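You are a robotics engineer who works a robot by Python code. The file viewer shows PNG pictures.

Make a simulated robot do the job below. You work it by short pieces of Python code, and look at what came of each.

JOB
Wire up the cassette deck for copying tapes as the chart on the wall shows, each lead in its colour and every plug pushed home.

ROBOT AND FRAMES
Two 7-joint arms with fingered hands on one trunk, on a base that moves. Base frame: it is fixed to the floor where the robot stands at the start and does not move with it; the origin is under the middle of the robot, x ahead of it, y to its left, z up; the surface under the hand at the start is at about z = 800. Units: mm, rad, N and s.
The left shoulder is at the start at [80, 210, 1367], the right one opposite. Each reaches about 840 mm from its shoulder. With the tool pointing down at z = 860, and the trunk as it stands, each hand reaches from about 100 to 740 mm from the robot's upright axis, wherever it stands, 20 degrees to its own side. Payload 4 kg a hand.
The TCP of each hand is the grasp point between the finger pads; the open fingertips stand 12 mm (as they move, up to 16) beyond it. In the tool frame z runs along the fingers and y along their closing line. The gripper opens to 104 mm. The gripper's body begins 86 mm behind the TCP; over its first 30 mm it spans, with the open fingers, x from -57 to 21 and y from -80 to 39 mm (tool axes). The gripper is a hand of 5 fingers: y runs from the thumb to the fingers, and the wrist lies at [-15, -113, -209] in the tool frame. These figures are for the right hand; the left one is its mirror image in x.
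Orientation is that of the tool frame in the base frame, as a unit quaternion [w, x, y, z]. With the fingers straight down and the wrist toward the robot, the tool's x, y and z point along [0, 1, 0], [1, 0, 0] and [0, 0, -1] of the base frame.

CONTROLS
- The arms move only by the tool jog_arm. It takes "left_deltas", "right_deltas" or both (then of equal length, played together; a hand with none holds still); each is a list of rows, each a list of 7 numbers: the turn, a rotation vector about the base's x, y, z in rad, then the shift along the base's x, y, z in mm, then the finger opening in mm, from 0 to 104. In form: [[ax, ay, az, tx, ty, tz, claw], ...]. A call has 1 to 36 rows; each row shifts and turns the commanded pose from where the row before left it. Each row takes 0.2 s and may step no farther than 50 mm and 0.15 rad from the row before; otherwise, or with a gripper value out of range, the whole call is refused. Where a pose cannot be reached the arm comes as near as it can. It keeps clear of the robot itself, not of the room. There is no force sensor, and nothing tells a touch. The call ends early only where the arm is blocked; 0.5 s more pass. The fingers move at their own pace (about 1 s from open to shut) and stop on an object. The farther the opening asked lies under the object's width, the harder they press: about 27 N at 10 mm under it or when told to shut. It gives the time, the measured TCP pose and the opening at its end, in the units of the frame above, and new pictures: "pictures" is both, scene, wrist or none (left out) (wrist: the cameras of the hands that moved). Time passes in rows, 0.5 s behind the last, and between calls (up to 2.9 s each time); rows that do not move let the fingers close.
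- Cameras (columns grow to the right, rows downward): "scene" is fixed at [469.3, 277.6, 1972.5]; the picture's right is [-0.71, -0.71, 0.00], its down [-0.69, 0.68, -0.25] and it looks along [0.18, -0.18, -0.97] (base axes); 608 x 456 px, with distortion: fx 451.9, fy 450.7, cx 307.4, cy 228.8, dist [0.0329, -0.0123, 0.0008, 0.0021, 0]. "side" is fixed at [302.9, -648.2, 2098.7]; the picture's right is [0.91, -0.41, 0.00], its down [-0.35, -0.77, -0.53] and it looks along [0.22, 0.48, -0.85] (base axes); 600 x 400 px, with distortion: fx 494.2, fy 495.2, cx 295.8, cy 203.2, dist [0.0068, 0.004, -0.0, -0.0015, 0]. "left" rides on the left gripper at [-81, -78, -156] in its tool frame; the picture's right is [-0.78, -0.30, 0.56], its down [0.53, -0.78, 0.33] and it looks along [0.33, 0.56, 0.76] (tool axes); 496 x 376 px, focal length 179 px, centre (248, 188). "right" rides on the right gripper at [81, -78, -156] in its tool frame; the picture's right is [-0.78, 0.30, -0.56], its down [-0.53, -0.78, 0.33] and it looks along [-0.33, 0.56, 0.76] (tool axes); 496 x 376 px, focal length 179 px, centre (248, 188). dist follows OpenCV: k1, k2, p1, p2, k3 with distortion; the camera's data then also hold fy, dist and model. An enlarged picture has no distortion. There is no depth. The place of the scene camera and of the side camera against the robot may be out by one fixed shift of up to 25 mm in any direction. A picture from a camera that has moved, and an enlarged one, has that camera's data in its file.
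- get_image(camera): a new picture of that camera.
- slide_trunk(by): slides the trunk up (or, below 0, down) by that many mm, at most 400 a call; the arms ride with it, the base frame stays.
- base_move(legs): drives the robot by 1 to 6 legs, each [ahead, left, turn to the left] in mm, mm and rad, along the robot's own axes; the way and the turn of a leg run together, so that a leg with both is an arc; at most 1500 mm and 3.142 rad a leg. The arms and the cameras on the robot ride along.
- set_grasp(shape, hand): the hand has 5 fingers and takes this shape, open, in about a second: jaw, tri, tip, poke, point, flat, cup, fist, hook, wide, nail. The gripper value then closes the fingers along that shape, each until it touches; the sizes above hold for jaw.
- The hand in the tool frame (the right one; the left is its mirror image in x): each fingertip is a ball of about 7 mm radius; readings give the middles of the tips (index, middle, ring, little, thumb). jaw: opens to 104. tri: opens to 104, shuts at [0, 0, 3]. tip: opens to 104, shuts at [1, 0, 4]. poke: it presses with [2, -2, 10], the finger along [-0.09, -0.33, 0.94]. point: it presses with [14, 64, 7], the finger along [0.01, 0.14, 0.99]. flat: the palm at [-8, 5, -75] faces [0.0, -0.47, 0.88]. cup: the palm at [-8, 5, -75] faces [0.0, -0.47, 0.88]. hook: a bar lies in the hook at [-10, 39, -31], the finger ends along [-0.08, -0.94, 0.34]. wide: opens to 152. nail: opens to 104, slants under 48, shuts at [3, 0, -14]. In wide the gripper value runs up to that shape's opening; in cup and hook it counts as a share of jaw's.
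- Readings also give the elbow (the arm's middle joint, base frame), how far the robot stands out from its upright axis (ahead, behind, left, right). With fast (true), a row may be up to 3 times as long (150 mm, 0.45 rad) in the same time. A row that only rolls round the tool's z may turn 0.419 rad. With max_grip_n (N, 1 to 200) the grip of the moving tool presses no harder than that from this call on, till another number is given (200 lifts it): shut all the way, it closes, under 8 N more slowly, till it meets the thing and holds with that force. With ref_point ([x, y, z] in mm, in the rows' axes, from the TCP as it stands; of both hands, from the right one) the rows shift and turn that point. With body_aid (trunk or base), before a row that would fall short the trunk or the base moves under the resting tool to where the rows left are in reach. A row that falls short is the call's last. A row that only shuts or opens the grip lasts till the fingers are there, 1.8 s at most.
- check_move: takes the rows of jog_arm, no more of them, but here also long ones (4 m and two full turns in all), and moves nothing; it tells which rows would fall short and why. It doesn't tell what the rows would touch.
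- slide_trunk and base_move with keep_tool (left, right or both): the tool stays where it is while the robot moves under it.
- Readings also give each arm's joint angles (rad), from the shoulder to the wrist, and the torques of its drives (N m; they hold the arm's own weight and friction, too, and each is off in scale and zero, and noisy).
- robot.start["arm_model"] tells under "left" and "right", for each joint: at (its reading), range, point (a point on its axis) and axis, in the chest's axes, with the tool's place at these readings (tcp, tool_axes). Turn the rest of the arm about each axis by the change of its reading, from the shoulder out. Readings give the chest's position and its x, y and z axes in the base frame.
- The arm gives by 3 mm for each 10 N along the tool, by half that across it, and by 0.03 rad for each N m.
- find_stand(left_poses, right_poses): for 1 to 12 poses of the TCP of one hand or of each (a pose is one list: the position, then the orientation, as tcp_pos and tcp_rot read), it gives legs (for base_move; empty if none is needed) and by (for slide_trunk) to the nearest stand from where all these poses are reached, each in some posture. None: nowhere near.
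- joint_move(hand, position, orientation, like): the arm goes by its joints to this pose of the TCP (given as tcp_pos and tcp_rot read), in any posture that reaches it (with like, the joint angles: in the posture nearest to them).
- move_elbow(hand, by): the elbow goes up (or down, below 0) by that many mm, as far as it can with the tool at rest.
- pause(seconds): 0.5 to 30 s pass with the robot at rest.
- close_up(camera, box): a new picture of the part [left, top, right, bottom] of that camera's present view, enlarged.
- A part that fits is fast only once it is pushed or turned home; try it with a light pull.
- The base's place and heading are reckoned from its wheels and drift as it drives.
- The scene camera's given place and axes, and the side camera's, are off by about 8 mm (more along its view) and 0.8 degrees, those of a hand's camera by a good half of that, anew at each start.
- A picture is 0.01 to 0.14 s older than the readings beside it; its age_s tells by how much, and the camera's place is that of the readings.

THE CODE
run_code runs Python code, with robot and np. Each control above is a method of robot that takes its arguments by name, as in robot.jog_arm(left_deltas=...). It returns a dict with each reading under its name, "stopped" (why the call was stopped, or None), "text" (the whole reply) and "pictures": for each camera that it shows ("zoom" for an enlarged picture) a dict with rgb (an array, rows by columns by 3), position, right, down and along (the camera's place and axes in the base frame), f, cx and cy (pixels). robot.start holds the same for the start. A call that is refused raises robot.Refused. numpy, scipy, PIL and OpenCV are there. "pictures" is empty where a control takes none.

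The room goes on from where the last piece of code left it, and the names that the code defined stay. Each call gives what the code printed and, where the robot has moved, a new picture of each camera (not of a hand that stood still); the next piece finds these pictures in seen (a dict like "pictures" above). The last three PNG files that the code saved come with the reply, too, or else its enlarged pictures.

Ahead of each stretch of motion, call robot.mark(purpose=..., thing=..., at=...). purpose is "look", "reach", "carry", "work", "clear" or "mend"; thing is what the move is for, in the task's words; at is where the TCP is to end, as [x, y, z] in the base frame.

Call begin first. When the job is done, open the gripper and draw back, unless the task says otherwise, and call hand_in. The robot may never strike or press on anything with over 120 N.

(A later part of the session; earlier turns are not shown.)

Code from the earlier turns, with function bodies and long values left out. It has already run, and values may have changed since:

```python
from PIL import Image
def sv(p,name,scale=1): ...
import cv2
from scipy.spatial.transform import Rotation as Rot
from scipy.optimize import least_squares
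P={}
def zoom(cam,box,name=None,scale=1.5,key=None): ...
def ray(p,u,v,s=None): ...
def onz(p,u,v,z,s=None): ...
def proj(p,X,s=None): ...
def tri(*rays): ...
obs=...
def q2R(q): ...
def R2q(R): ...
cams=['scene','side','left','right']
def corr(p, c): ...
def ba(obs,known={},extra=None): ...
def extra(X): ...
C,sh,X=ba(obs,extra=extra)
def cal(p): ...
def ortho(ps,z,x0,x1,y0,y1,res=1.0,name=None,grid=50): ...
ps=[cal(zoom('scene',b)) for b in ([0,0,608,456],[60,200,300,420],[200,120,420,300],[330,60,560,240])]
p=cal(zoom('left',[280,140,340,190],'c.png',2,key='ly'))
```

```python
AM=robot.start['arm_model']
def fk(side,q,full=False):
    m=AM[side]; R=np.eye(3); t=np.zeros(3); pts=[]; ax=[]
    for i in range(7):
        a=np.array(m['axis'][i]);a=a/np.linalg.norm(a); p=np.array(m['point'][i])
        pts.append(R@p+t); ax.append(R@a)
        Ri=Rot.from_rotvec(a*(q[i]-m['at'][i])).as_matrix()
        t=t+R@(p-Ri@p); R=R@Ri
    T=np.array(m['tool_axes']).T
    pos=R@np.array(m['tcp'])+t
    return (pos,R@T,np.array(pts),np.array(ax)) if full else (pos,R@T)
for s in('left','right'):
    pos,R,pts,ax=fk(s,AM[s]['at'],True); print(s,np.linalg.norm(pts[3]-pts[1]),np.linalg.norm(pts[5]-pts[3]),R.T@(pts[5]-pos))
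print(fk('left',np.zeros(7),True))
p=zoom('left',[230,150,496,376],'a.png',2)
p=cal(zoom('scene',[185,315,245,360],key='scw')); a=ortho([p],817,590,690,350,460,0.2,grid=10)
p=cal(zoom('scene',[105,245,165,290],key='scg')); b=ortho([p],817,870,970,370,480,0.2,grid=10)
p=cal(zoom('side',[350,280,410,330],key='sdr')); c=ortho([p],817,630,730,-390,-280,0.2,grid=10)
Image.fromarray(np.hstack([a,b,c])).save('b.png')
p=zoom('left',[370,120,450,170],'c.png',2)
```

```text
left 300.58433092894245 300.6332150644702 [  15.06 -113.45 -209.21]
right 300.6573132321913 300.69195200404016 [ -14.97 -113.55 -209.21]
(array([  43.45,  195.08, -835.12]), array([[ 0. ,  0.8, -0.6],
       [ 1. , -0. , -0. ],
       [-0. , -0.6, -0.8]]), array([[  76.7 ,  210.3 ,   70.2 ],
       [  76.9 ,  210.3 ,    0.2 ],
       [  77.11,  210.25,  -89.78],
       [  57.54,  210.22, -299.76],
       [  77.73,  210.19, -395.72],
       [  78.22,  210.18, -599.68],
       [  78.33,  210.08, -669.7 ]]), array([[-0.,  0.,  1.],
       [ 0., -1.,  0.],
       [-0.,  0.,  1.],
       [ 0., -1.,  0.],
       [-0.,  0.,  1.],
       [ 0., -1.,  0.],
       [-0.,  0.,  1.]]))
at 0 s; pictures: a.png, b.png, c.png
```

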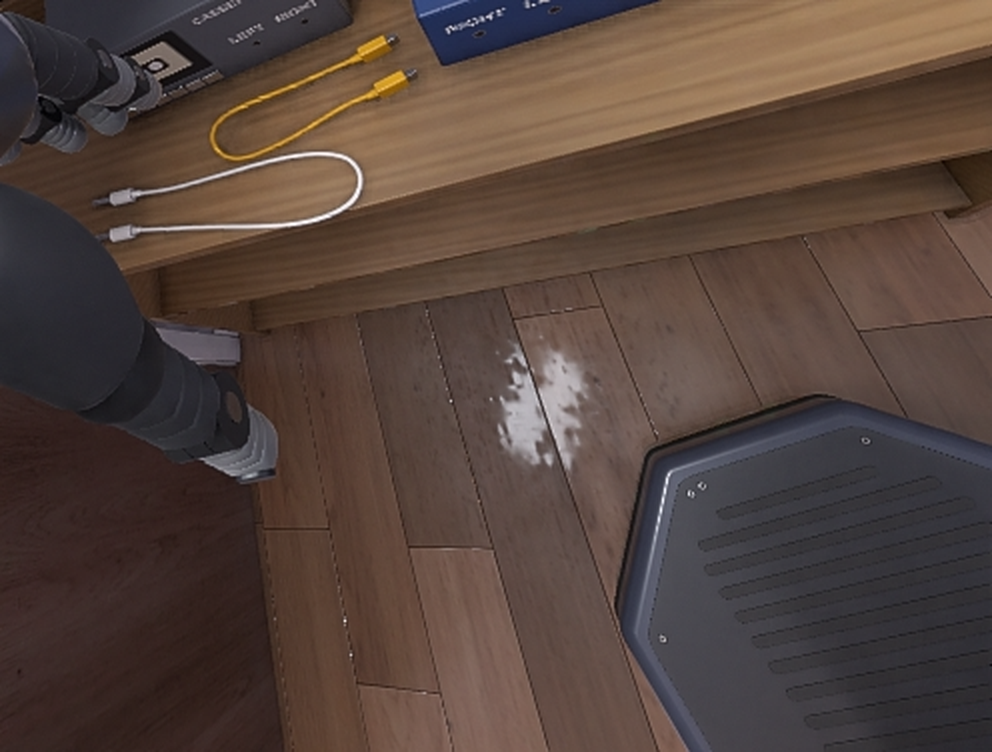

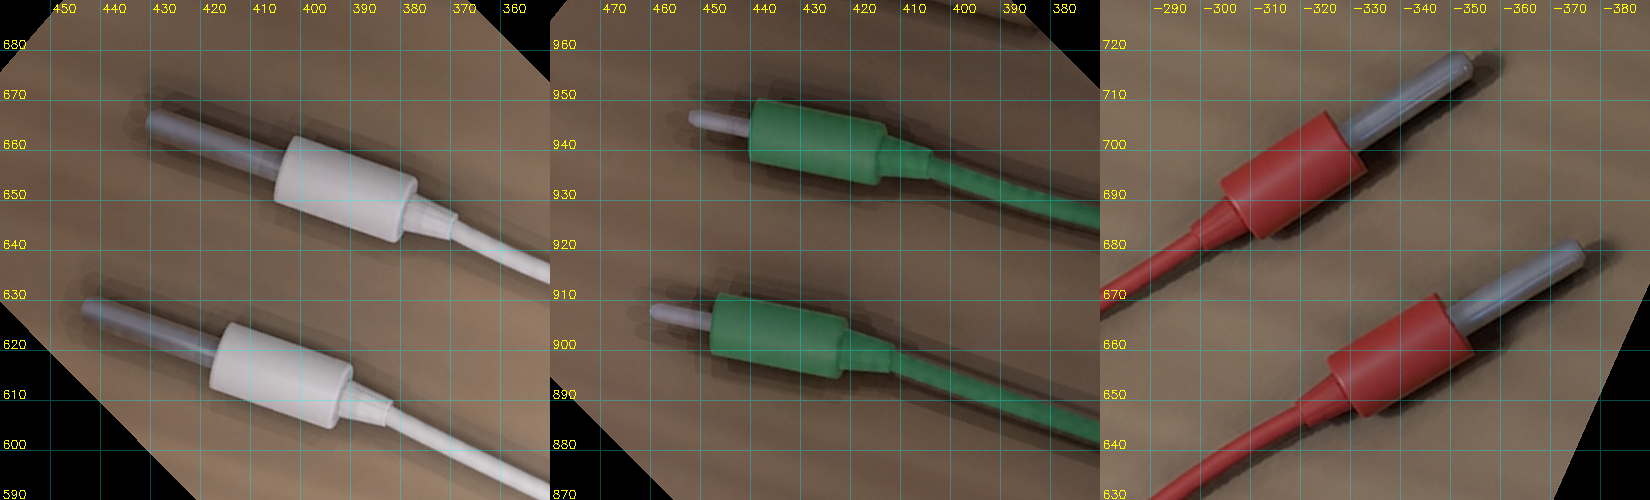

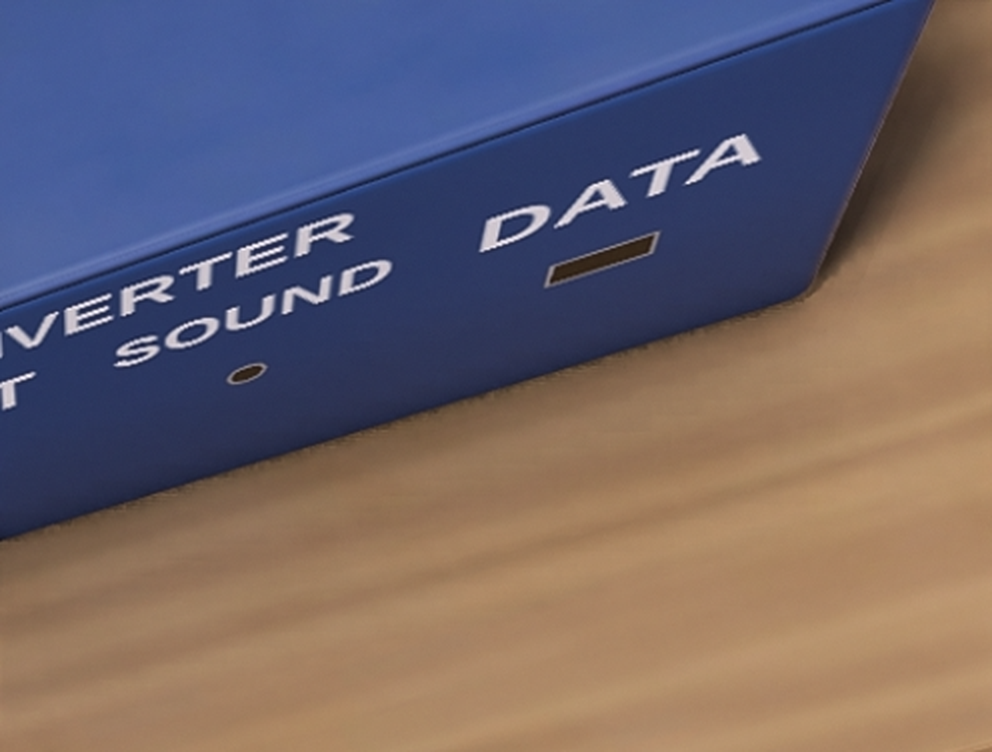

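```python
def Rz(d): return Rot.from_euler('z',d,degrees=True).as_matrix()
def grip_R(side,yaw,lean=0,roll=0,pitch=0):
    # plug points along yaw (deg); index side toward the tip; hand leans back toward the cable
    d=np.array([1.,0,0]); up=np.array([0,0,1.]); l=np.radians(lean)
    z=-up*np.cos(l)+d*np.sin(l); ix=d*np.cos(l)+up*np.sin(l)
    x=ix if side=='right' else -ix
    R=np.stack([x,np.cross(z,x),z],1)
    return Rz(yaw)@Rot.from_euler('y',-pitch,degrees=True).as_matrix()@Rot.from_euler('x',roll,degrees=True).as_matrix()@R
def ik(side,pos,R,stand,q0=None,cz=1367.4):
    Rb=Rz(stand[2]); o=np.array([stand[0],stand[1],cz])+Rb@np.array([3.2,0,0])
    pc=Rb.T@(np.array(pos)-o); Rc=Rb.T@R
    rg=np.array(AM[side]['range']); q0=np.array(AM[side]['at'] if q0 is None else q0)
    def f(q):
        p,Rr=fk(side,q)
        return np.r_[(p-pc),200*Rot.from_matrix(Rr@Rc.T).as_rotvec(),0.3*(q-q0),0.5*((q-rg.mean(1))/(rg[:,1]-rg[:,0])*2)**5*8]
    s=least_squares(f,np.clip(q0,rg[:,0]+.02,rg[:,1]-.02),bounds=(rg[:,0],rg[:,1]),max_nfev=60)
    p,Rr,pts,ax=fk(side,s.x,True)
    return s.x,np.linalg.norm(s.fun[:6]),(Rb@pts[3]+o),(Rb@pts[5]+o)
def ab(a,b): return (Rz(-14.5)@[a,b,0])[:2]
poses={'ypick':('left',[590,107,817],grip_R('left',-94,35)),
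'convD':('left',[510,-104,846],grip_R('left',-18,35)),
'diskD_L':('left',[655,-255,846],grip_R('left',20,30)),
'diskD_R':('right',[655,-255,846],grip_R('right',20,30)),
'diskR':('right',[740,-162,885],grip_R('right',-19+180,-30)),
'diskR2':('right',[725,-228,885],grip_R('right',20+180,-30)),
'diskL':('left',[740,-162,885],grip_R('left',-19+180,-30)),
'diskL2':('left',[725,-228,885],grip_R('left',20+180,-30)),
'red':('left',[693,-315,817],grip_R('left',-56,10)),
'red35':('left',[693,-315,817],grip_R('left',-56,35)),
'convR':('left',[550,39,846],grip_R('left',-18,35)),
}
for st in [(140,-50,0),(140,0,-15),(140,-60,-30),(140,100,0)]:
    stand=[*ab(*st[:2]),st[2]-14.5]; print(st,np.array(stand))
    for k,(s,p,R) in poses.items():
        q,e,el,wr=ik(s,p,R,stand); print('  %8s %5.1f'%(k,e),q,el.round(),wr.round())
```

```text
(140, -50, 0) [123.02 -83.46 -14.5 ]
     ypick   0.0 [ 0.4   0.03  0.43  1.18  0.92 -1.13 -0.82] [ 245.   90. 1067.] [486. 247. 980.]
     convD   0.1 [ 1.01 -0.51 -1.3   1.27 -1.48 -1.14  2.6 ] [ 130.    9. 1109.] [ 349. -171. 1009.]
   diskD_L  67.8 [-0.78  1.01  1.09  0.16 -1.57 -1.39  3.  ] [ 366. -123. 1200.] [ 552. -319. 1070.]
   diskD_R   0.0 [-0.46  0.34 -0.19  0.97 -0.75 -0.98  2.12] [ 230. -294. 1079.] [ 506. -189. 1020.]
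     diskR   0.0 [-0.15  0.76 -0.73  0.64  0.96 -0.56 -1.4 ] [ 341. -341. 1140.] [ 616. -239. 1074.]
    diskR2   6.6 [-0.14  1.04 -0.3   0.03  1.2  -1.12 -2.63] [ 396. -341. 1201.] [ 669. -363. 1077.]
     diskL   0.0 [ 0.2   0.65 -0.53  0.77  1.09 -0.94 -2.  ] [ 421.  102. 1118.] [ 690.  -25. 1074.]
    diskL2   0.0 [-0.2   0.52 -0.33  0.92  0.06 -0.62 -0.62] [ 377.   47. 1099.] [ 600. -153. 1074.]
       red  32.3 [-0.67  0.96 -0.16  0.03 -0.66 -0.86  2.06] [ 398.  -84. 1180.] [ 553. -296. 1033.]
     red35   2.0 [-0.69  0.83  0.09  0.07 -1.3  -0.66  2.65] [ 375.  -69. 1151.] [ 525. -267.  981.]
     convR   0.0 [ 0.85 -0.52 -0.7   1.53 -1.32 -0.73  2.27] [ 112.   20. 1115.] [ 389.  -28. 1009.]
(140, 0, -15) [135.54 -35.05 -29.5 ]
     ypick   0.0 [ 0.43 -0.18  0.59  1.33  1.05 -1.09 -0.82] [ 240.  103. 1075.] [486. 247. 980.]
     convD   0.2 [-1.13  0.02  0.22  1.28 -0.76 -1.72  2.93] [ 306.  121. 1067.] [ 349. -171. 1009.]
   diskD_L  61.1 [-0.67  0.98  1.18  0.27 -1.57 -1.46  3.  ] [ 384. -125. 1194.] [ 566. -328. 1067.]
   diskD_R   0.0 [-0.53  0.48 -0.31  0.8  -0.67 -0.86  2.07] [ 223. -262. 1093.] [ 506. -189. 1020.]
     diskR   0.4 [-0.51  0.95 -0.37  0.21  1.13 -0.58 -1.9 ] [ 335. -267. 1179.] [ 616. -239. 1074.]
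    diskR2  39.3 [-0.34  1.07 -0.37  0.03  1.25 -1.07 -2.66] [ 351. -308. 1207.] [ 625. -345. 1089.]
     diskL   0.0 [ 0.48  0.45 -0.51  1.05  0.92 -0.98 -1.88] [ 424.  114. 1090.] [ 690.  -25. 1074.]
    diskL2   0.0 [-0.06  0.38 -0.25  1.11 -0.09 -0.68 -0.52] [ 390.   62. 1082.] [ 600. -153. 1074.]
       red  16.9 [-0.51  0.95 -0.18  0.03 -0.62 -0.97  2.14] [ 433.  -88. 1177.] [ 564. -314. 1028.]
     red35   0.2 [-0.64  0.67  0.45  0.37 -1.41 -0.74  2.52] [ 371.  -53. 1122.] [ 525. -269.  980.]
     convR   0.1 [ 0.82 -0.61 -0.58  1.59 -1.38 -0.82  2.46] [ 130.   62. 1131.] [ 389.  -28. 1009.]
(140, -60, -30) [120.52 -93.14 -44.5 ]
     ypick   0.0 [-0.3  -0.41  1.48  1.12  1.42 -1.1  -0.91] [ 251.   98. 1093.] [486. 247. 980.]
     convD   0.1 [ 0.88 -0.65 -0.66  1.56 -1.43 -1.04  2.67] [ 132.   -7. 1137.] [ 349. -171. 1009.]
   diskD_L  13.2 [-0.48  0.84  1.21  0.47 -1.57 -1.52  3.  ] [ 375. -214. 1163.] [ 582. -388. 1031.]
   diskD_R   1.4 [-0.99  0.9  -0.18  0.1  -0.86 -0.7   2.36] [ 250. -254. 1166.] [ 504. -190. 1020.]
     diskR  51.4 [-0.89  1.06 -0.26  0.03  1.17 -0.4  -2.  ] [ 282. -275. 1204.] [ 554. -235. 1084.]
    diskR2  82.8 [-0.71  1.09 -0.4   0.03  1.31 -0.88 -2.61] [ 287. -325. 1213.] [ 565. -332. 1099.]
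     diskL   0.0 [ 1.02  0.3  -0.43  1.22  0.9  -1.22 -2.09] [ 394.   26. 1076.] [ 690.  -25. 1074.]
    diskL2   0.0 [ 0.19  0.11  0.09  1.41  0.14 -0.73 -0.97] [ 336.   -9. 1067.] [ 600. -153. 1074.]
       red   0.0 [-0.34  0.51  0.37  0.76 -0.9  -1.1   1.79] [ 376. -120. 1097.] [ 570. -336. 1020.]
     red35   0.0 [-0.79  0.32  0.98  0.96 -1.19 -0.64  2.13] [ 310.  -85. 1080.] [ 525. -269.  980.]
     convR   0.0 [ 1.15 -0.71 -0.18  1.7  -1.19 -0.39  2.18] [ 129.  -72. 1152.] [ 389.  -28. 1009.]
(140, 100, 0) [160.58  61.76 -14.5 ]
     ypick   0.0 [ 0.2  -0.23  0.04  1.39  0.93 -0.67 -0.46] [ 203.  249. 1080.] [486. 247. 980.]
     convD   0.2 [-1.51  0.6   0.83  0.68 -1.29 -1.49  2.91] [ 247.   92. 1113.] [ 349. -171. 1009.]
   diskD_L 131.7 [-0.9   1.08  1.19  0.13 -1.57 -1.29  3.  ] [ 379.   -2. 1221.] [ 537. -228. 1103.]
   diskD_R   0.0 [ 0.2   0.16 -0.45  1.19 -0.58 -0.75  1.73] [ 209. -182. 1069.] [ 506. -189. 1020.]
     diskR   0.0 [ 0.32  0.64 -0.85  0.87  1.12 -0.75 -1.7 ] [ 321. -266. 1120.] [ 616. -239. 1074.]
    diskR2   6.3 [ 0.15  1.05 -0.45  0.03  1.27 -1.31 -2.79] [ 413. -267. 1202.] [ 670. -361. 1077.]
     diskL   0.0 [-0.25  0.75 -0.28  0.57  0.91 -0.74 -1.82] [ 460.  158. 1135.] [ 690.  -25. 1074.]
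    diskL2   0.1 [-0.6   0.87 -0.31  0.35 -0.26 -0.49 -0.07] [ 439.   86. 1160.] [ 600. -153. 1074.]
       red 100.8 [-0.83  1.    0.09  0.03 -0.87 -0.79  2.16] [ 404.   31. 1190.] [ 534. -205. 1056.]
     red35  72.5 [-0.84  0.93  0.09  0.03 -1.21 -0.63  2.65] [ 395.   42. 1172.] [ 516. -185. 1017.]
     convR   0.1 [-1.15  0.05  0.19  1.26 -0.83 -1.58  2.79] [ 287.  249. 1067.] [ 389.  -28. 1009.]
at 0 s; pictures: none, as the robot has not moved
```

```python
def toab(p): return (Rz(14.5)@np.r_[p[:2],0])[:2]
p=cal(zoom('left',[230,150,496,376],scale=2))
for u,v in[(262,333),(950,217),(243,366)]: print('floor',toab(onz(p,u,v,0)))
for z in (100,200,300):
    print('base',z,[onz(p,u,v,z)[:2].round() for u,v in[(648,452),(826,395),(617,620)]])
q=cal(P['sd2']);print('table edge',[toab(onz(q,u,v,810)) for u,v in[(27,0),(108,590),(866,470)]],'rail foot',[toab(onz(q,u,v,810)) for u,v in[(706,0),(815,375)]])
q=cal(P['sd1']);print('rail foot',[toab(onz(q,u,v,810)) for u,v in[(587,0),(690,350),(770,585)]],'disk bBR',toab(onz(q,683,348,810)),toab(X['disk_tBR']))
poses['diskD_R']=('right',[650,-242,846],grip_R('right',10,35))
poses['diskR']=('right',[725,-157,888],grip_R('right',-19+180,-35))
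poses['diskR2']=('right',[710,-232,888],grip_R('right',10+180,-35))
for st in [(145,-60,0),(145,-30,0),(145,-60,-8)]:
    stand=[*ab(*st[:2]),st[2]-14.5]; print(st,np.array(stand))
    for k,(s,p,R) in poses.items():
        if k in('ypick','convD','diskD_R','diskR','diskR2','convR'):
            q,e,el,wr=ik(s,p,R,stand); print('  %8s %5.1f'%(k,e),q,el.round(),wr.round())
```

```text
floor [483.38 783.53]
floor [ 470.87 -295.  ]
floor [421.19 842.86]
base 100 [array([249., 104.]), array([ 246., -118.]), array([ 85., 261.])]
base 200 [array([256., 103.]), array([ 254., -100.]), array([107., 248.])]
base 300 [array([264., 103.]), array([262., -82.]), array([128., 234.])]
table edge [array([455.33,  16.88]), array([ 453.04, -308.57]), array([ 846.1 , -314.44])] rail foot [array([837.41, -46.91]), array([ 834.83, -263.12])]
rail foot [array([838.52, 227.58]), array([836.5 , -17.63]), array([ 841.17, -161.64])] disk bBR [832.85 -15.74] [826.89 -17.67]
(145, -60, 0) [125.36 -94.39 -14.5 ]
     ypick   0.0 [ 0.45  0.04  0.43  1.17  0.91 -1.17 -0.85] [ 252.   80. 1067.] [486. 247. 980.]
     convD   0.1 [-0.77  0.   -0.2   1.3  -0.82 -1.59  2.8 ] [ 250.  107. 1068.] [ 349. -171. 1009.]
   diskD_R   0.0 [-0.76  0.39  0.12  0.87 -0.97 -1.06  2.41] [ 233. -269. 1083.] [ 500. -153. 1009.]
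     diskR   0.0 [-0.04  0.71 -1.01  0.81  0.81 -0.45 -1.11] [ 331. -374. 1134.] [ 586. -229. 1068.]
    diskR2   0.0 [ 0.08  0.78 -0.77  0.59  1.45 -0.95 -2.31] [ 335. -397. 1144.] [ 624. -362. 1068.]
     convR   0.0 [ 0.84 -0.53 -0.66  1.55 -1.31 -0.69  2.25] [ 111.    7. 1117.] [ 389.  -28. 1009.]
(145, -30, 0) [132.87 -65.35 -14.5 ]
     ypick   0.0 [ 0.34 -0.04  0.42  1.24  0.96 -1.08 -0.78] [ 235.  107. 1069.] [486. 247. 980.]
     convD   0.1 [-1.26  0.09  0.26  1.22 -0.83 -1.61  2.82] [ 259.  110. 1067.] [ 349. -171. 1009.]
   diskD_R   0.1 [-0.57  0.32 -0.09  0.96 -0.88 -1.06  2.38] [ 230. -267. 1077.] [ 500. -153. 1009.]
     diskR   0.0 [ 0.06  0.67 -1.01  0.88  0.85 -0.49 -1.21] [ 322. -360. 1126.] [ 586. -229. 1068.]
    diskR2   0.0 [ 0.16  0.76 -0.77  0.62  1.43 -1.   -2.34] [ 332. -380. 1141.] [ 624. -362. 1068.]
     convR   0.0 [ 0.81 -0.53 -0.74  1.52 -1.36 -0.79  2.34] [ 117.   43. 1116.] [ 389.  -28. 1009.]
(145, -60, -8) [125.36 -94.39 -22.5 ]
     ypick   0.0 [ 0.56  0.02  0.56  1.19  0.9  -1.24 -0.91] [ 271.   56. 1067.] [486. 247. 980.]
     convD   0.1 [ 0.9  -0.54 -1.06  1.38 -1.46 -1.12  2.61] [ 130.    6. 1115.] [ 349. -171. 1009.]
   diskD_R   0.1 [-0.81  0.5   0.02  0.71 -0.95 -1.03  2.45] [ 235. -267. 1095.] [ 500. -153. 1009.]
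     diskR   0.0 [-0.33  0.79 -0.82  0.59  0.97 -0.43 -1.35] [ 321. -347. 1147.] [ 586. -229. 1068.]
    diskR2   0.3 [-0.22  0.91 -0.53  0.29  1.41 -0.97 -2.47] [ 341. -367. 1170.] [ 623. -362. 1068.]
     convR   0.0 [ 0.87 -0.59 -0.51  1.61 -1.3  -0.63  2.26] [ 114.   -6. 1128.] [ 389.  -28. 1009.]
at 0 s; pictures: 036_zoom.png
```

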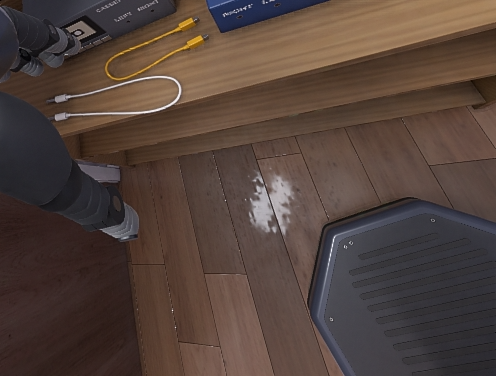

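```python
SZ={'scene':(608,456),'side':(600,400),'left':(496,376),'right':(496,376)}
STAND=0; TS={0:np.zeros(3)}; SC={0:np.zeros(2)}   # per stand: dx,dy,dtheta about SC
def st_R(s): return Rot.from_rotvec([0,0,TS[s][2]]).as_matrix()
def r2w(p,s=None):
    s=STAND if s is None else s; c=np.r_[SC[s],0]; return st_R(s)@(np.array(p,float)-c)+c+np.r_[TS[s][:2],0]
def w2r(p,s=None):
    s=STAND if s is None else s; c=np.r_[SC[s],0]; return st_R(s).T@(np.array(p,float)-c-np.r_[TS[s][:2],0])+c
for k in P: P[k]['stand']=0
def cal(p):
    q=corr(p,C[p['cam']])
    if p['cam'] in('scene','side'): q['position']=q['position']+sh
    else:
        s=p.get('stand',0); q['position']=r2w(q['position'],s)
        for k in('right','down','along'): q[k]=st_R(s)@q[k]
    return q
def zoom(cam,box,name=None,scale=1.5,key=None):
    r=robot.close_up(camera=cam,box=[int(b) for b in box]); p=dict(r['pictures']['zoom']); p['cam']=cam; p['scale']=scale; p['stand']=STAND
    if name: sv(p,name,scale)
    if key: P[key]=p
    return p
def full(cam):
    p=dict(robot.get_image(camera=cam)['pictures'][cam]); p['cam']=cam;p['scale']=1;p['stand']=STAND; return p
def zoom_at(cam,Xw,k=6,f=None,**kw):
    f=f or full(cam); q=cal(f)
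    if (np.array(Xw)-q['position'])@q['along']<20: return None
    u,v=proj(q,Xw,1); W,H=SZ[cam]
    if not(0<u<W and 0<v<H): return None
    w,h=round(W/k),round(H/k); l=int(np.clip(u-w/2,0,W-w)); t=int(np.clip(v-h/2,0,H-h))
    return zoom(cam,[l,t,l+w,t+h],**kw)
def plane_img(q,O,ex,ey,w,h,res):
    xs=np.arange(-w,w+res/2,res); ys=np.arange(-h,h+res/2,res)
    Wd=np.array(O)+xs[None,:,None]*ex+ys[:,None,None]*ey
    uv=proj(q,Wd,1).astype(np.float32)
    return cv2.remap(np.ascontiguousarray(q['rgb']),uv[...,0],uv[...,1],cv2.INTER_CUBIC),xs,ys
YAW={'conv':-18.0,'deck':-13.8,'disk':-19.0,'spk':0.0}
X['conv_S']=(X['conv_L']+X['conv_D'])/2; X['disk_D']=X['disk_sock'].copy(); X['spk_S']=np.array([418,-345,846.])
SOCK={'deck_L':3.8,'deck_R':3.8,'conv_R':3.8,'conv_L':3.8,'conv_S':2.4,'conv_D':(6.9,2.9),'disk_D':(6.9,2.9),'spk_S':2.4}
def dvec(y): return np.array([np.cos(np.radians(y)),np.sin(np.radians(y)),0])
def find_sock(p,name,rng=8):
    q=cal(p); n=dvec(YAW[name.split('_')[0]]); ex=np.array([n[1],-n[0],0]); ey=np.array([0,0,-1.]); res=0.1
    sz=SOCK[name]; hw,hh=(sz if isinstance(sz,tuple) else (sz,sz))
    im,xs,ys=plane_img(q,X[name],ex,ey,rng+hw+2,rng+hh+2,res)
    tx=np.arange(-hw-2,hw+2.05,res); ty=np.arange(-hh-2,hh+2.05,res); TX,TY=np.meshgrid(tx,ty)
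    d=np.maximum(abs(TX)-hw,abs(TY)-hh) if isinstance(sz,tuple) else np.hypot(TX,TY)-hw
    T=(np.exp(-(d/0.45)**2)*1.0-0.6/(1+np.exp((d+0.5)/0.2))).astype(np.float32)
    g=im.astype(np.float32); g=g[...,1]*.5+g[...,2]*.5
    m=cv2.matchTemplate(g,T,cv2.TM_CCOEFF_NORMED); i,j=np.unravel_index(m.argmax(),m.shape)
    cx=j+(T.shape[1]-1)/2; cy=i+(T.shape[0]-1)/2; dx=xs[0]+cx*res; dy=ys[0]+cy*res
    vis=np.clip(255*(im/255.)**0.6,0,255).astype(np.uint8)
    cv2.drawMarker(vis,(int(round(cx)),int(round(cy))),(0,255,0),0,14,1); cv2.putText(vis,p['cam'][:2]+' '+name+' %.2f'%m.max(),(2,12),0,0.42,(255,255,0),1)
    return proj(q,X[name]+dx*ex+dy*ey),float(m.max()),(dx,-dy),vis
def montage(ims,name,cols=5):
    h=max(i.shape[0] for i in ims);w=max(i.shape[1] for i in ims); rows=-(-len(ims)//cols)
    M=np.zeros((rows*h,min(cols,len(ims))*w,3),np.uint8)
    for k,i in enumerate(ims): M[k//cols*h:k//cols*h+i.shape[0],k%cols*w:k%cols*w+i.shape[1]]=i
    Image.fromarray(M).save(name)
NK=[0]; PEND=[]
def scan(spec,name='a.png',rng=8):
    ims=[]; PEND.clear()
    for cam,names in spec.items():
        f=full(cam)
        for nm in names:
            p=zoom_at(cam,X[nm],f=f,scale=1)
            if p is None: print(cam,nm,'out of view'); continue
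            uv,sc,d,vis=find_sock(p,nm,rng); ims.append(vis); PEND.append((nm,p,uv,sc)); print(len(PEND)-1,cam,nm,'%.2f'%sc,np.array(d))
    if ims: montage(ims,name)
SOB=[]
def accept(skip=(),thr=0.0):
    for i,(nm,p,uv,sc) in enumerate(PEND):
        if i in skip or sc<thr: continue
        q={k:v for k,v in p.items() if k!='rgb'}; SOB.append((nm,q,uv,0.3))
    PEND.clear()
scan({'left':['deck_L','deck_R','conv_R','conv_L','conv_S','conv_D'],'right':['deck_L','deck_R','disk_D','conv_D'],'scene':['deck_L','deck_R','disk_D']})
```

```text
0 left deck_L 0.86 [ 0.2 -0.9]
1 left deck_R 0.86 [-0.2 -0.8]
2 left conv_R 0.89 [0.  0.1]
3 left conv_L 0.88 [ 0.6 -1.2]
4 left conv_S 0.86 [ 0.2 -0.3]
5 left conv_D 0.91 [-0.3  0.6]
6 right deck_L 0.84 [-0.2 -1. ]
7 right deck_R 0.87 [-0.3 -0.9]
8 right disk_D 0.85 [ 0.2 -0.1]
9 right conv_D 0.79 [0.2 1.2]
10 scene deck_L 0.76 [ 0.6 -0. ]
11 scene deck_R 0.79 [0.1 0.2]
12 scene disk_D 0.81 [ 0.6 -0.1]
at 0 s; pictures: a.png
```

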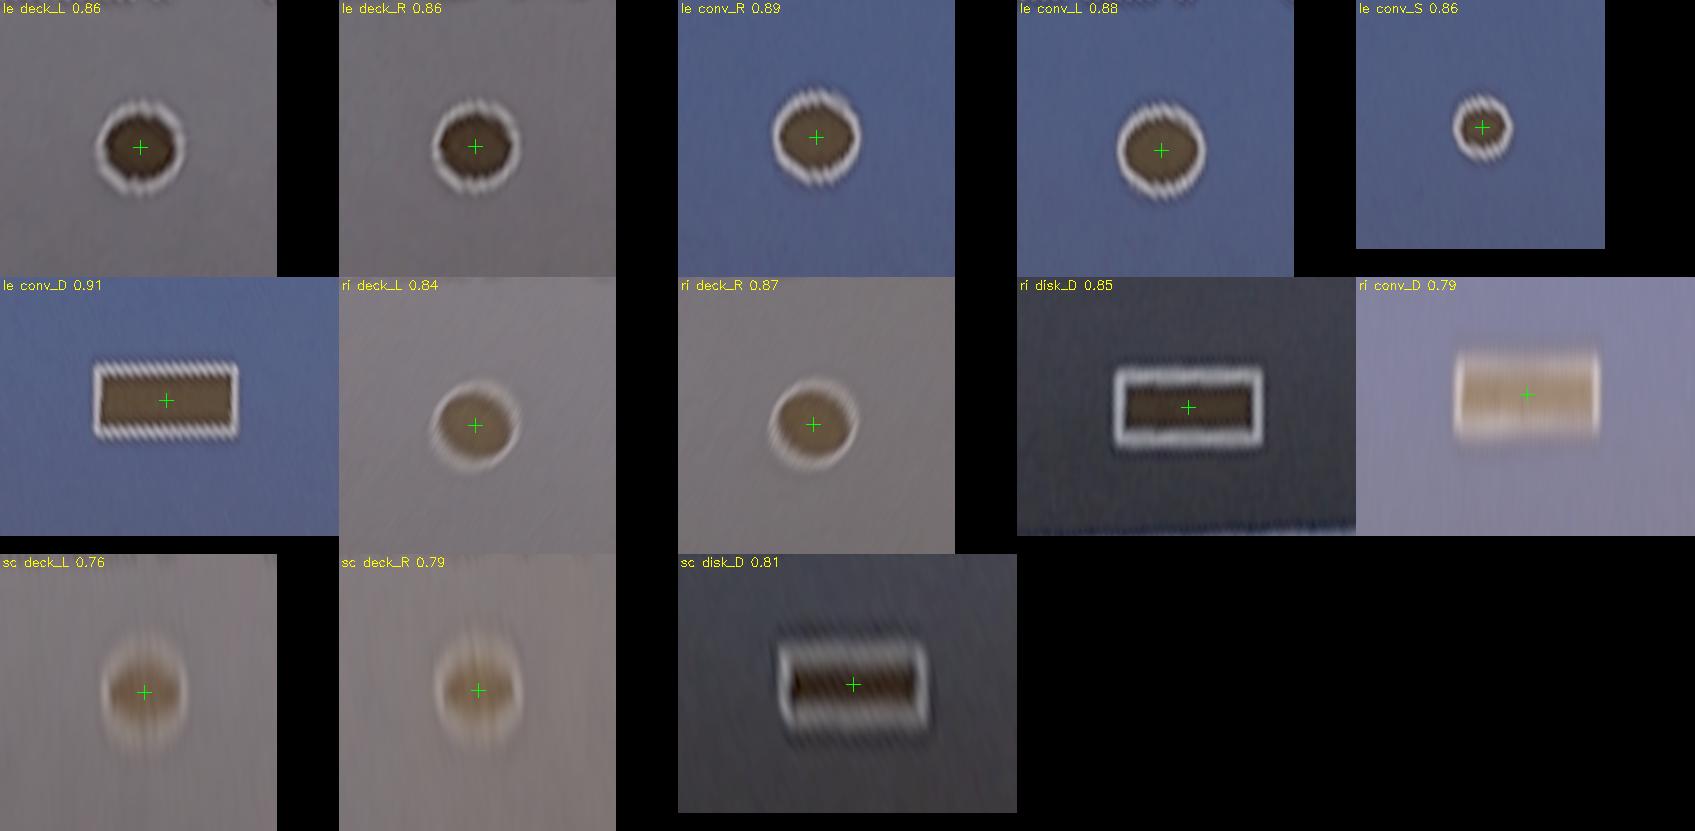

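```python
accept()
ST=dict(robot.start); LOG=[]
def upd(r):
    global ST
    ST={**ST,**{k:v for k,v in r.items() if k!='pictures'}}
    if r.get('stopped'): print('STOPPED:',r['stopped'])
    return r
def pose(side): return r2w(ST[side+'_tcp_pos']), st_R(STAND)@q2R(ST[side+'_tcp_rot'])
def show(*sides):
    for s in sides or('left','right'):
        p,R=pose(s); print(s,p,'z',R[:,2],'y',R[:,1],'w',ST[s+'_gripper_width'],'q',np.array(ST[s+'_joint angles']),'el',ST[s+'_elbow'])
    print('t',ST['time_s'],'base',ST['robot x, y, heading'],'chest',ST['chest position'])
def leg_to(x,y,hd):
    bx,by,bh=ST['robot x, y, heading']; t=w2r([x,y,0]); th=np.radians(hd)-TS[STAND][2]-bh
    d=Rot.from_rotvec([0,0,-bh]).apply([t[0]-bx,t[1]-by,0])[:2]
    if abs(th)>1e-4:
        V=np.array([[np.sin(th),-(1-np.cos(th))],[1-np.cos(th),np.sin(th)]])/th; d=np.linalg.solve(V,d)
    return [float(d[0]),float(d[1]),float(th)]
def new_stand():
    global STAND
    old=STAND; b=np.r_[ST['robot x, y, heading'][:2],0]; bw=r2w(b,old)
    STAND+=1; SC[STAND]=b[:2]; TS[STAND]=np.r_[(bw-b)[:2],TS[old][2]]
robot.mark(purpose='reach',thing='yellow lead',at=[590,107,817])
lg=leg_to(*ab(160,-45),-14.5); print(lg)
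r=upd(robot.base_move(legs=[lg])); new_stand(); show()
scan({'left':['deck_L','deck_R','conv_R','conv_L','conv_S','conv_D'],'right':['deck_L','deck_R','disk_D','conv_D','spk_S']},rng=14)
```

```text
[153.11403346453343, -62.851389332727486, -0.2520727415391778]
left [ 591.9  -17.1 1142.7] z [-0. -0. -1.] y [ 0.97 -0.25 -0.  ] w 103.4 q [-0.07  0.38 -0.01  2.25 -0.05 -1.99  0.04] el [361.7, 72.0, 1080.6]
right [ 614.3 -397.5 1096.3] z [ 0.  0. -1.] y [ 0.97 -0.25  0.  ] w 103.6 q [ 0.48  0.6  -0.67  1.79  0.23 -1.62  0.3 ] el [275.9, -419.7, 1106.8]
t 2.1 base [142.8, -81.5, -0.258] chest [145.5, -85.2, 1367.4]
0 left deck_L 0.27 [ 5.2 -3.8]
1 left deck_R 0.86 [11.8  9.9]
2 left conv_R 0.29 [-9.9  9.6]
3 left conv_L 0.21 [13.3 -4. ]
4 left conv_S 0.24 [  8.2 -14. ]
5 left conv_D 0.38 [13.7  2.5]
right deck_L out of view
right deck_R out of view
6 right disk_D 0.36 [-10.4  -7.8]
right conv_D out of view
7 right spk_S 0.24 [9.2 5.2]
at 2 s; pictures: scene, right, left, side
```

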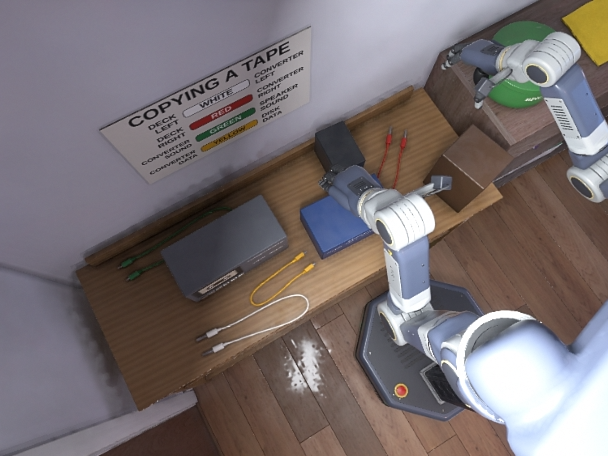

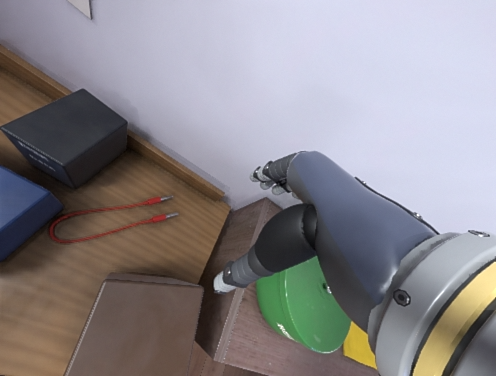

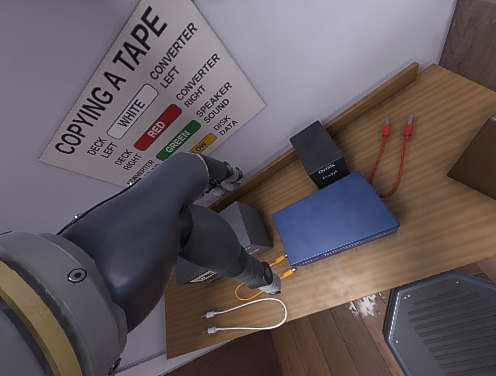

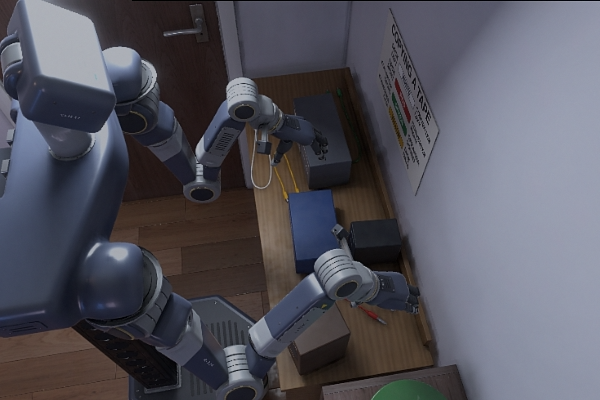

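```python
PEND.clear()
def overlay(p,pts,name,scale=None,gamma=0.8,lines=()):
    q=cal(p); s=scale or p['scale']
    im=np.array(Image.fromarray(p['rgb']).resize((int(p['rgb'].shape[1]*s),int(p['rgb'].shape[0]*s)),Image.LANCZOS))
    im=np.clip(255*(im/255.)**gamma,0,255).astype(np.uint8)
    for k,x in pts.items():
        if (np.array(x)-q['position'])@q['along']<10: continue
        u,v=proj(q,x,s)
        if 0<u<im.shape[1] and 0<v<im.shape[0]:
            cv2.drawMarker(im,(int(round(u)),int(round(v))),(0,255,0),0,8,1); cv2.putText(im,k,(int(u)+5,int(v)-5),0,0.35,(255,255,0),1)
    for L,col in lines:
        uv=proj(q,np.array(L),s); cv2.polylines(im,[np.round(uv*16).astype(np.int32)],False,col,1,cv2.LINE_AA,4)
    if name: Image.fromarray(im).save(name)
    return im
p=zoom('left',[230,110,430,290],scale=2,key='s1l'); overlay(p,X,'a.png')
p=zoom('right',[0,80,240,300],scale=2,key='s1r'); overlay(p,X,'b.png')
print({k:v for k,v in p.items() if k!='rgb'})
```

```text
{'position': array([ 560. , -299.8, 1252.2]), 'right': array([ 0.09, -0.83,  0.56]), 'down': array([-0.89, -0.32, -0.33]), 'along': array([ 0.45, -0.46, -0.76]), 'f': 306.0, 'cx': 423.9, 'cy': 184.6, 'age_s': 0.033, 'cam': 'right', 'scale': 2, 'stand': 1}
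at 2 s; pictures: a.png, b.png
```

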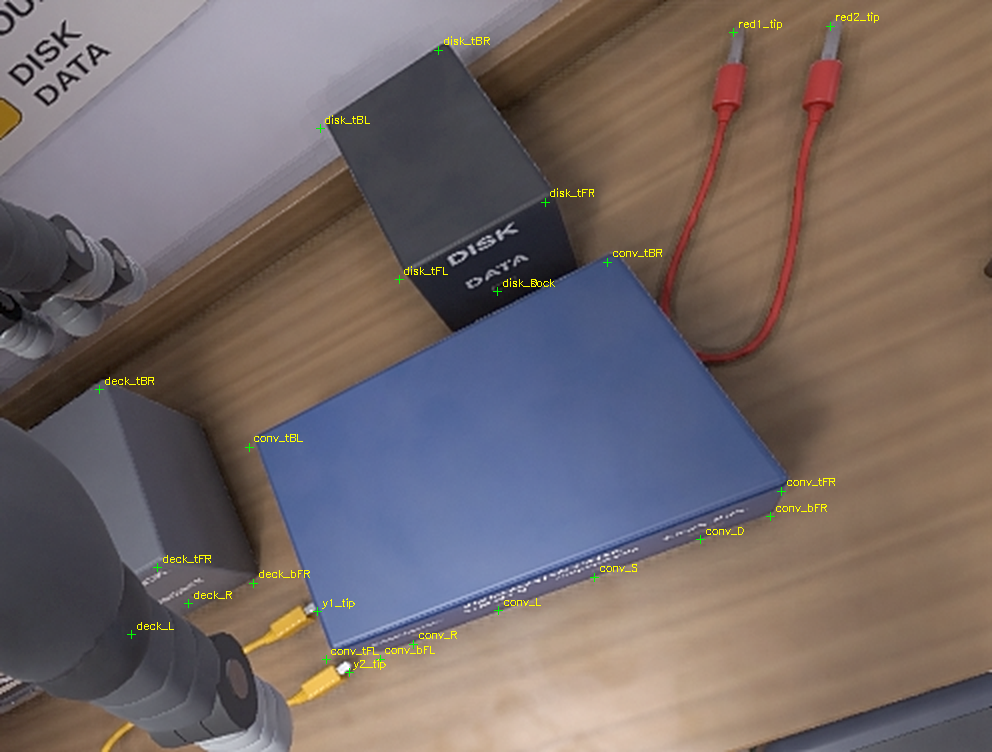

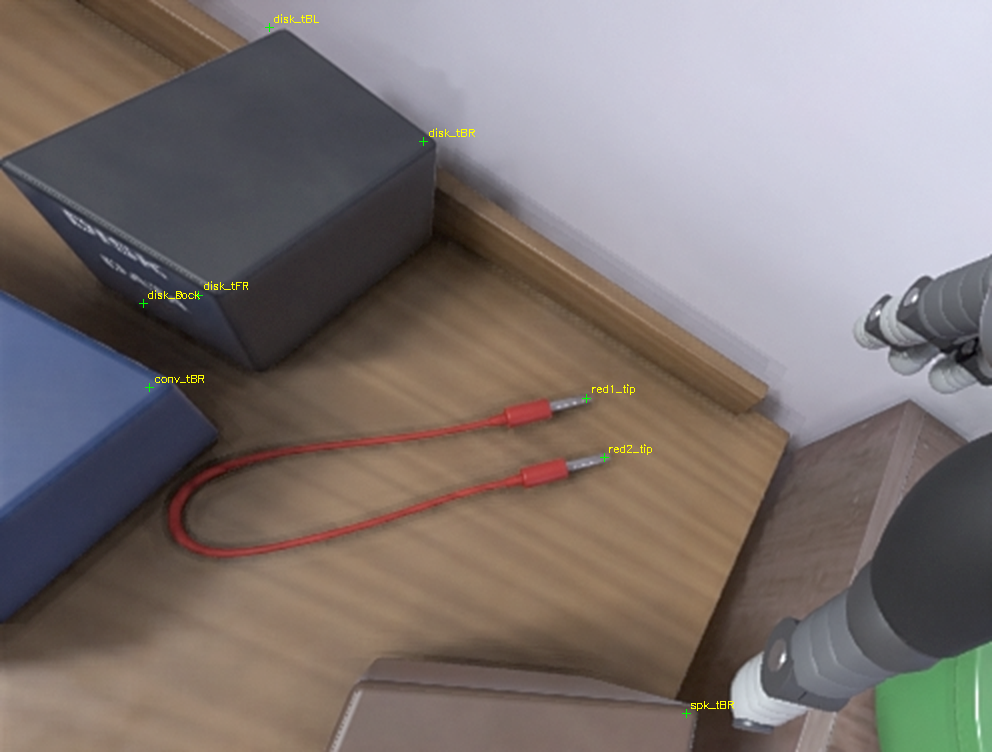

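```python
from scipy.sparse import lil_matrix
def meta(p): return {k:v for k,v in p.items() if k!='rgb'}
OBS=[]
for k,o in obs.items():
    if k in('deck_L','deck_R','conv_R','conv_L','conv_D','disk_sock'): continue
    for a,u,v in o: OBS.append((k,meta(P[a]),np.array([u,v],float),1.3))
OBS+=SOB; SOB=OBS
X.pop('disk_sock',None)
def add(key,pts,sig=1.3,scale=None):
    p=meta(P[key] if isinstance(key,str) else key)
    if scale: p['scale']=scale
    for k,uv in pts.items(): OBS.append((k,p,np.array(uv,float),sig*p['scale']/1.5))
add('s1l',{'disk_tBR':(446,42),'disk_tBL':(327,120),'disk_tFR':(553,194),'disk_tFL':(407,270),'conv_tBR':(614,253),'conv_tBL':(257,438),'conv_tFL':(333,648),'conv_tFR':(789,480),'deck_tBR':(105,381),'red1_tip':(738,31),'red2_tip':(835,25)})
add('s1r',{'disk_tBL':(284,28),'disk_tBR':(436,145),'disk_tFR':(216,296),'disk_tFL':(2,163),'conv_tBR':(166,387),'red1_tip':(592,399),'red2_tip':(610,456),'spk_tBR':(696,708)})
VIEW={}
def vid(p): return (p['cam'],)+tuple(np.round(p['position'],1))
GROUPS=[(['conv_tFL','conv_tFR','conv_tBR','conv_tBL'],1.),(['disk_tFL','disk_tFR','disk_tBR','disk_tBL'],1.),(['deck_tFR','deck_tBR','deck_tFL','deck_tBL'],1.),(['conv_bFL','conv_bFR','deck_bFR'],1.5),(['red1_tip','red2_tip','wh1_tip','wh2_tip','g1_tip','g2_tip'],2),(['conv_R','conv_L','conv_S','conv_D'],.1),(['deck_L','deck_R'],.1)]
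def run_ba(verbose=True):
    global sh
    names=sorted({o[0] for o in OBS}); ni={k:i for i,k in enumerate(names)}
    views=sorted({vid(o[1]) for o in OBS if o[1]['cam'] in('left','right')}); vi={k:i for i,k in enumerate(views)}
    nS=STAND; oS=27; oV=oS+3*nS; oX=oV+6*len(views)
    x0=np.zeros(oX+3*len(names)); k6=np.array([1,1,1,.001,.001,.001])
    for i,c in enumerate(cams): x0[6*i:6*i+6]=C[c]/k6
    x0[24:27]=sh
    for s in range(1,nS+1): x0[oS+3*(s-1):oS+3*s]=TS[s]/[1,1,.001]
    for k in names: x0[oX+3*ni[k]:oX+3*ni[k]+3]=X[k]
    A=np.array([np.stack([o[1]['right'],o[1]['down'],o[1]['along']],1) for o in OBS]); U,_,Vt=np.linalg.svd(A); A=U@Vt
    pos=np.array([o[1]['position'] for o in OBS],float); ci=np.array([cams.index(o[1]['cam']) for o in OBS]); hand=ci>=2
    si=np.array([o[1].get('stand',0) if h else 0 for o,h in zip(OBS,hand)]); vv=np.array([vi[vid(o[1])] if h else len(views) for o,h in zip(OBS,hand)])
    xi=np.array([ni[o[0]] for o in OBS]); sc=np.array([o[1]['scale'] for o in OBS],float)
    uv=(np.array([o[2] for o in OBS])+.5)/sc[:,None]-.5; sig=np.array([o[3] for o in OBS])/sc
    f=np.array([o[1]['f'] for o in OBS]); cc=np.array([[o[1]['cx'],o[1]['cy']] for o in OBS])
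    SCs=np.array([np.r_[SC[s],0] for s in range(nS+1)]); Xp=x0[oX:].copy()
    def res(x,rep=False):
        Cc=x[:24].reshape(4,6)*k6; T=np.vstack([np.zeros(3),x[oS:oV].reshape(-1,3)*[1,1,.001]]); V=np.vstack([x[oV:oX].reshape(-1,6)*k6,np.zeros(6)]); XX=x[oX:].reshape(-1,3)
        c=Cc[ci]+V[vv]
        p=pos+np.einsum('nij,nj->ni',A,c[:,:3]); B=A@Rot.from_rotvec(c[:,3:]).as_matrix()
        Rs=Rot.from_rotvec(np.c_[np.zeros((len(si),2)),T[si,2]]).as_matrix()
        p=np.einsum('nij,nj->ni',Rs,p-SCs[si])+SCs[si]+np.c_[T[si,:2],np.zeros(len(si))]+(~hand)[:,None]*x[24:27]; B=Rs@B
        d=np.einsum('nji,nj->ni',B,XX[xi]-p); e=(f[:,None]*d[:,:2]/d[:,2:]+cc-uv)
        if rep:
            mm=np.linalg.norm(e,axis=1)*d[:,2]/f
            for o,m,ee,s_ in zip(OBS,mm,e,sig):
                if np.linalg.norm(ee)/s_>3.5: print('  res',o[0],o[1]['cam'],'%.1f mm'%m)
            so=np.array([o[0] in SOCK for o in OBS]); print('socket rms mm %.2f'%np.sqrt((mm[so]**2).mean()))
        out=[(e/sig[:,None]).ravel()]
        for i in range(4):
            s=1 if i<2 else .55; out+=[Cc[i,:3]/(np.array([5,5,8])*s),Cc[i,3:]/(0.009*s)]
        out+=[x[24:27]/12,(np.diff(T,axis=0)/[10,10,.02]).ravel(),(V[:-1]/np.array([.3,.3,.3,.001,.001,.001])).ravel(),(x[oX:]-Xp)/200]
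        for g,s in GROUPS:
            z=np.array([XX[ni[k],2] for k in g if k in ni]); out.append((z-z.mean())/s)
        g=[XX[ni[k]] for k in('conv_R','conv_L','conv_S','conv_D') if k in ni]
        if len(g)==4: out+=[(g[1]-(2*g[0]+g[3])/3)/.15,(g[2]-(g[0]+2*g[3])/3)/.15]
        return np.concatenate(out)
    s=least_squares(res,x0,loss='soft_l1',f_scale=2,max_nfev=40); x=s.x
    if verbose: res(x,True)
    for i,c in enumerate(cams): C[c]=x[6*i:6*i+6]*k6
    sh=x[24:27]
    for s_ in range(1,nS+1): TS[s_]=x[oS+3*(s_-1):oS+3*s_]*[1,1,.001]
    for k in names: X[k]=x[oX+3*ni[k]:oX+3*ni[k]+3]
    for k,i in vi.items(): VIEW[k]=x[oV+6*i:oV+6*i+6]*k6
    if verbose:
        print({c:(C[c]/k6).round(1) for c in cams},sh,'TS',TS[STAND]/[1,1,.001])
        print({k:X[k].round(1) for k in SOCK if k in ni}); print('table z',np.mean([X[k][2] for k in GROUPS[3][0]]),'tips z',np.mean([X[k][2] for k in GROUPS[4][0]]))
run_ba()
for k in X: print(k,X[k])
```

```text
socket rms mm 0.04
{'scene': array([ 2.9, -1.3, -8.3,  9.3,  4.3,  4. ]), 'side': array([-0.1,  1.6,  5.2, -0.1, -3.5, -0.2]), 'left': array([-1.2,  0.4,  2.6, -2.9, -3.4,  4.1]), 'right': array([ 0.6,  0.4,  0.3, -1. , -0.9, -2.4])} [-11.66 -19.22   3.51] TS [-2.01  3.89  2.45]
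{'deck_L': array([692.8, 183.1, 845.2]), 'deck_R': array([681. , 134.7, 845.2]), 'conv_R': array([576.7,  31.6, 844.4]), 'conv_L': array([561.4, -15.8, 844.5]), 'conv_S': array([546.1, -63.2, 844.4]), 'conv_D': array([ 530.8, -110.6,  844.4]), 'disk_D': array([ 689.8, -144.4,  844.9])}
table z 808.490912913648 tips z 810.857841787507
conv_tFL [589.09  62.42 892.27]
conv_tFR [ 522.13 -142.54  893.41]
conv_tBR [ 640.5  -180.22  893.72]
conv_tBL [706.61  24.2  893.23]
conv_bFL [588.09  62.25 808.65]
conv_bFR [ 521.87 -143.63  808.77]
disk_tFL [ 705.57 -107.11  912.75]
disk_tFR [ 678.13 -183.28  912.76]
disk_tBR [ 796.22 -224.05  912.79]
disk_tBL [ 822.66 -147.    912.94]
deck_tFR [675.27 101.44 927.78]
deck_tBR [795.71  71.98 927.33]
deck_bFR [674.77 102.92 808.06]
deck_tFL [740.69 369.67 927.25]
deck_tBL [861.6  339.86 927.44]
deck_L [692.75 183.1  845.23]
deck_R [681.01 134.74 845.16]
conv_R [576.68  31.6  844.45]
conv_L [561.39 -15.83 844.45]
conv_D [ 530.76 -110.62  844.45]
red1_tip [ 719.93 -353.57  810.52]
red2_tip [ 682.16 -376.13  809.95]
wh1_tip [667.36 434.18 812.13]
wh2_tip [629.8  447.19 810.95]
y1_tip [632.49  76.46 808.57]
y2_tip [592.88  82.75 814.49]
g1_tip [951.26 455.35 811.04]
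g2_tip [912.22 463.67 810.55]
spk_tFL [ 418.14 -290.35  990.79]
spk_tBR [ 543.   -400.99  991.57]
spk_tFR [ 417.73 -400.31  991.63]
conv_S [546.09 -63.19 844.45]
disk_D [ 689.8  -144.39  844.92]
spk_S [ 418. -345.  846.]
at 2 s; pictures: none, as the robot has not moved
```

```python
robot.mark(purpose='reach',thing='yellow lead',at=[590,107,817])
r=upd(robot.set_grasp(shape='tip',hand='left')); print(r['left_fingertips'],r['left_gripper_width'])
pl,_=pose('left')
ims=[]
for cam in('side','scene'):
    p=zoom_at(cam,pl+[-30,0,50],k=4,scale=1.3); ims.append(overlay(p,{'tcp':pl,**{str(i):pl+pose('left')[1]@np.array(t) for i,t in enumerate(ST['left_fingertips'])}},None))
montage(ims,'a.png')
```

```text
[[-0.1, 57.5, 1.8], [8.8, -2.6, -44.7], [25.1, -6.6, -53.0], [36.6, -9.9, -55.5], [0.1, -59.1, 1.2]] 97.8
at 5 s; pictures: scene, left, side, a.png
```

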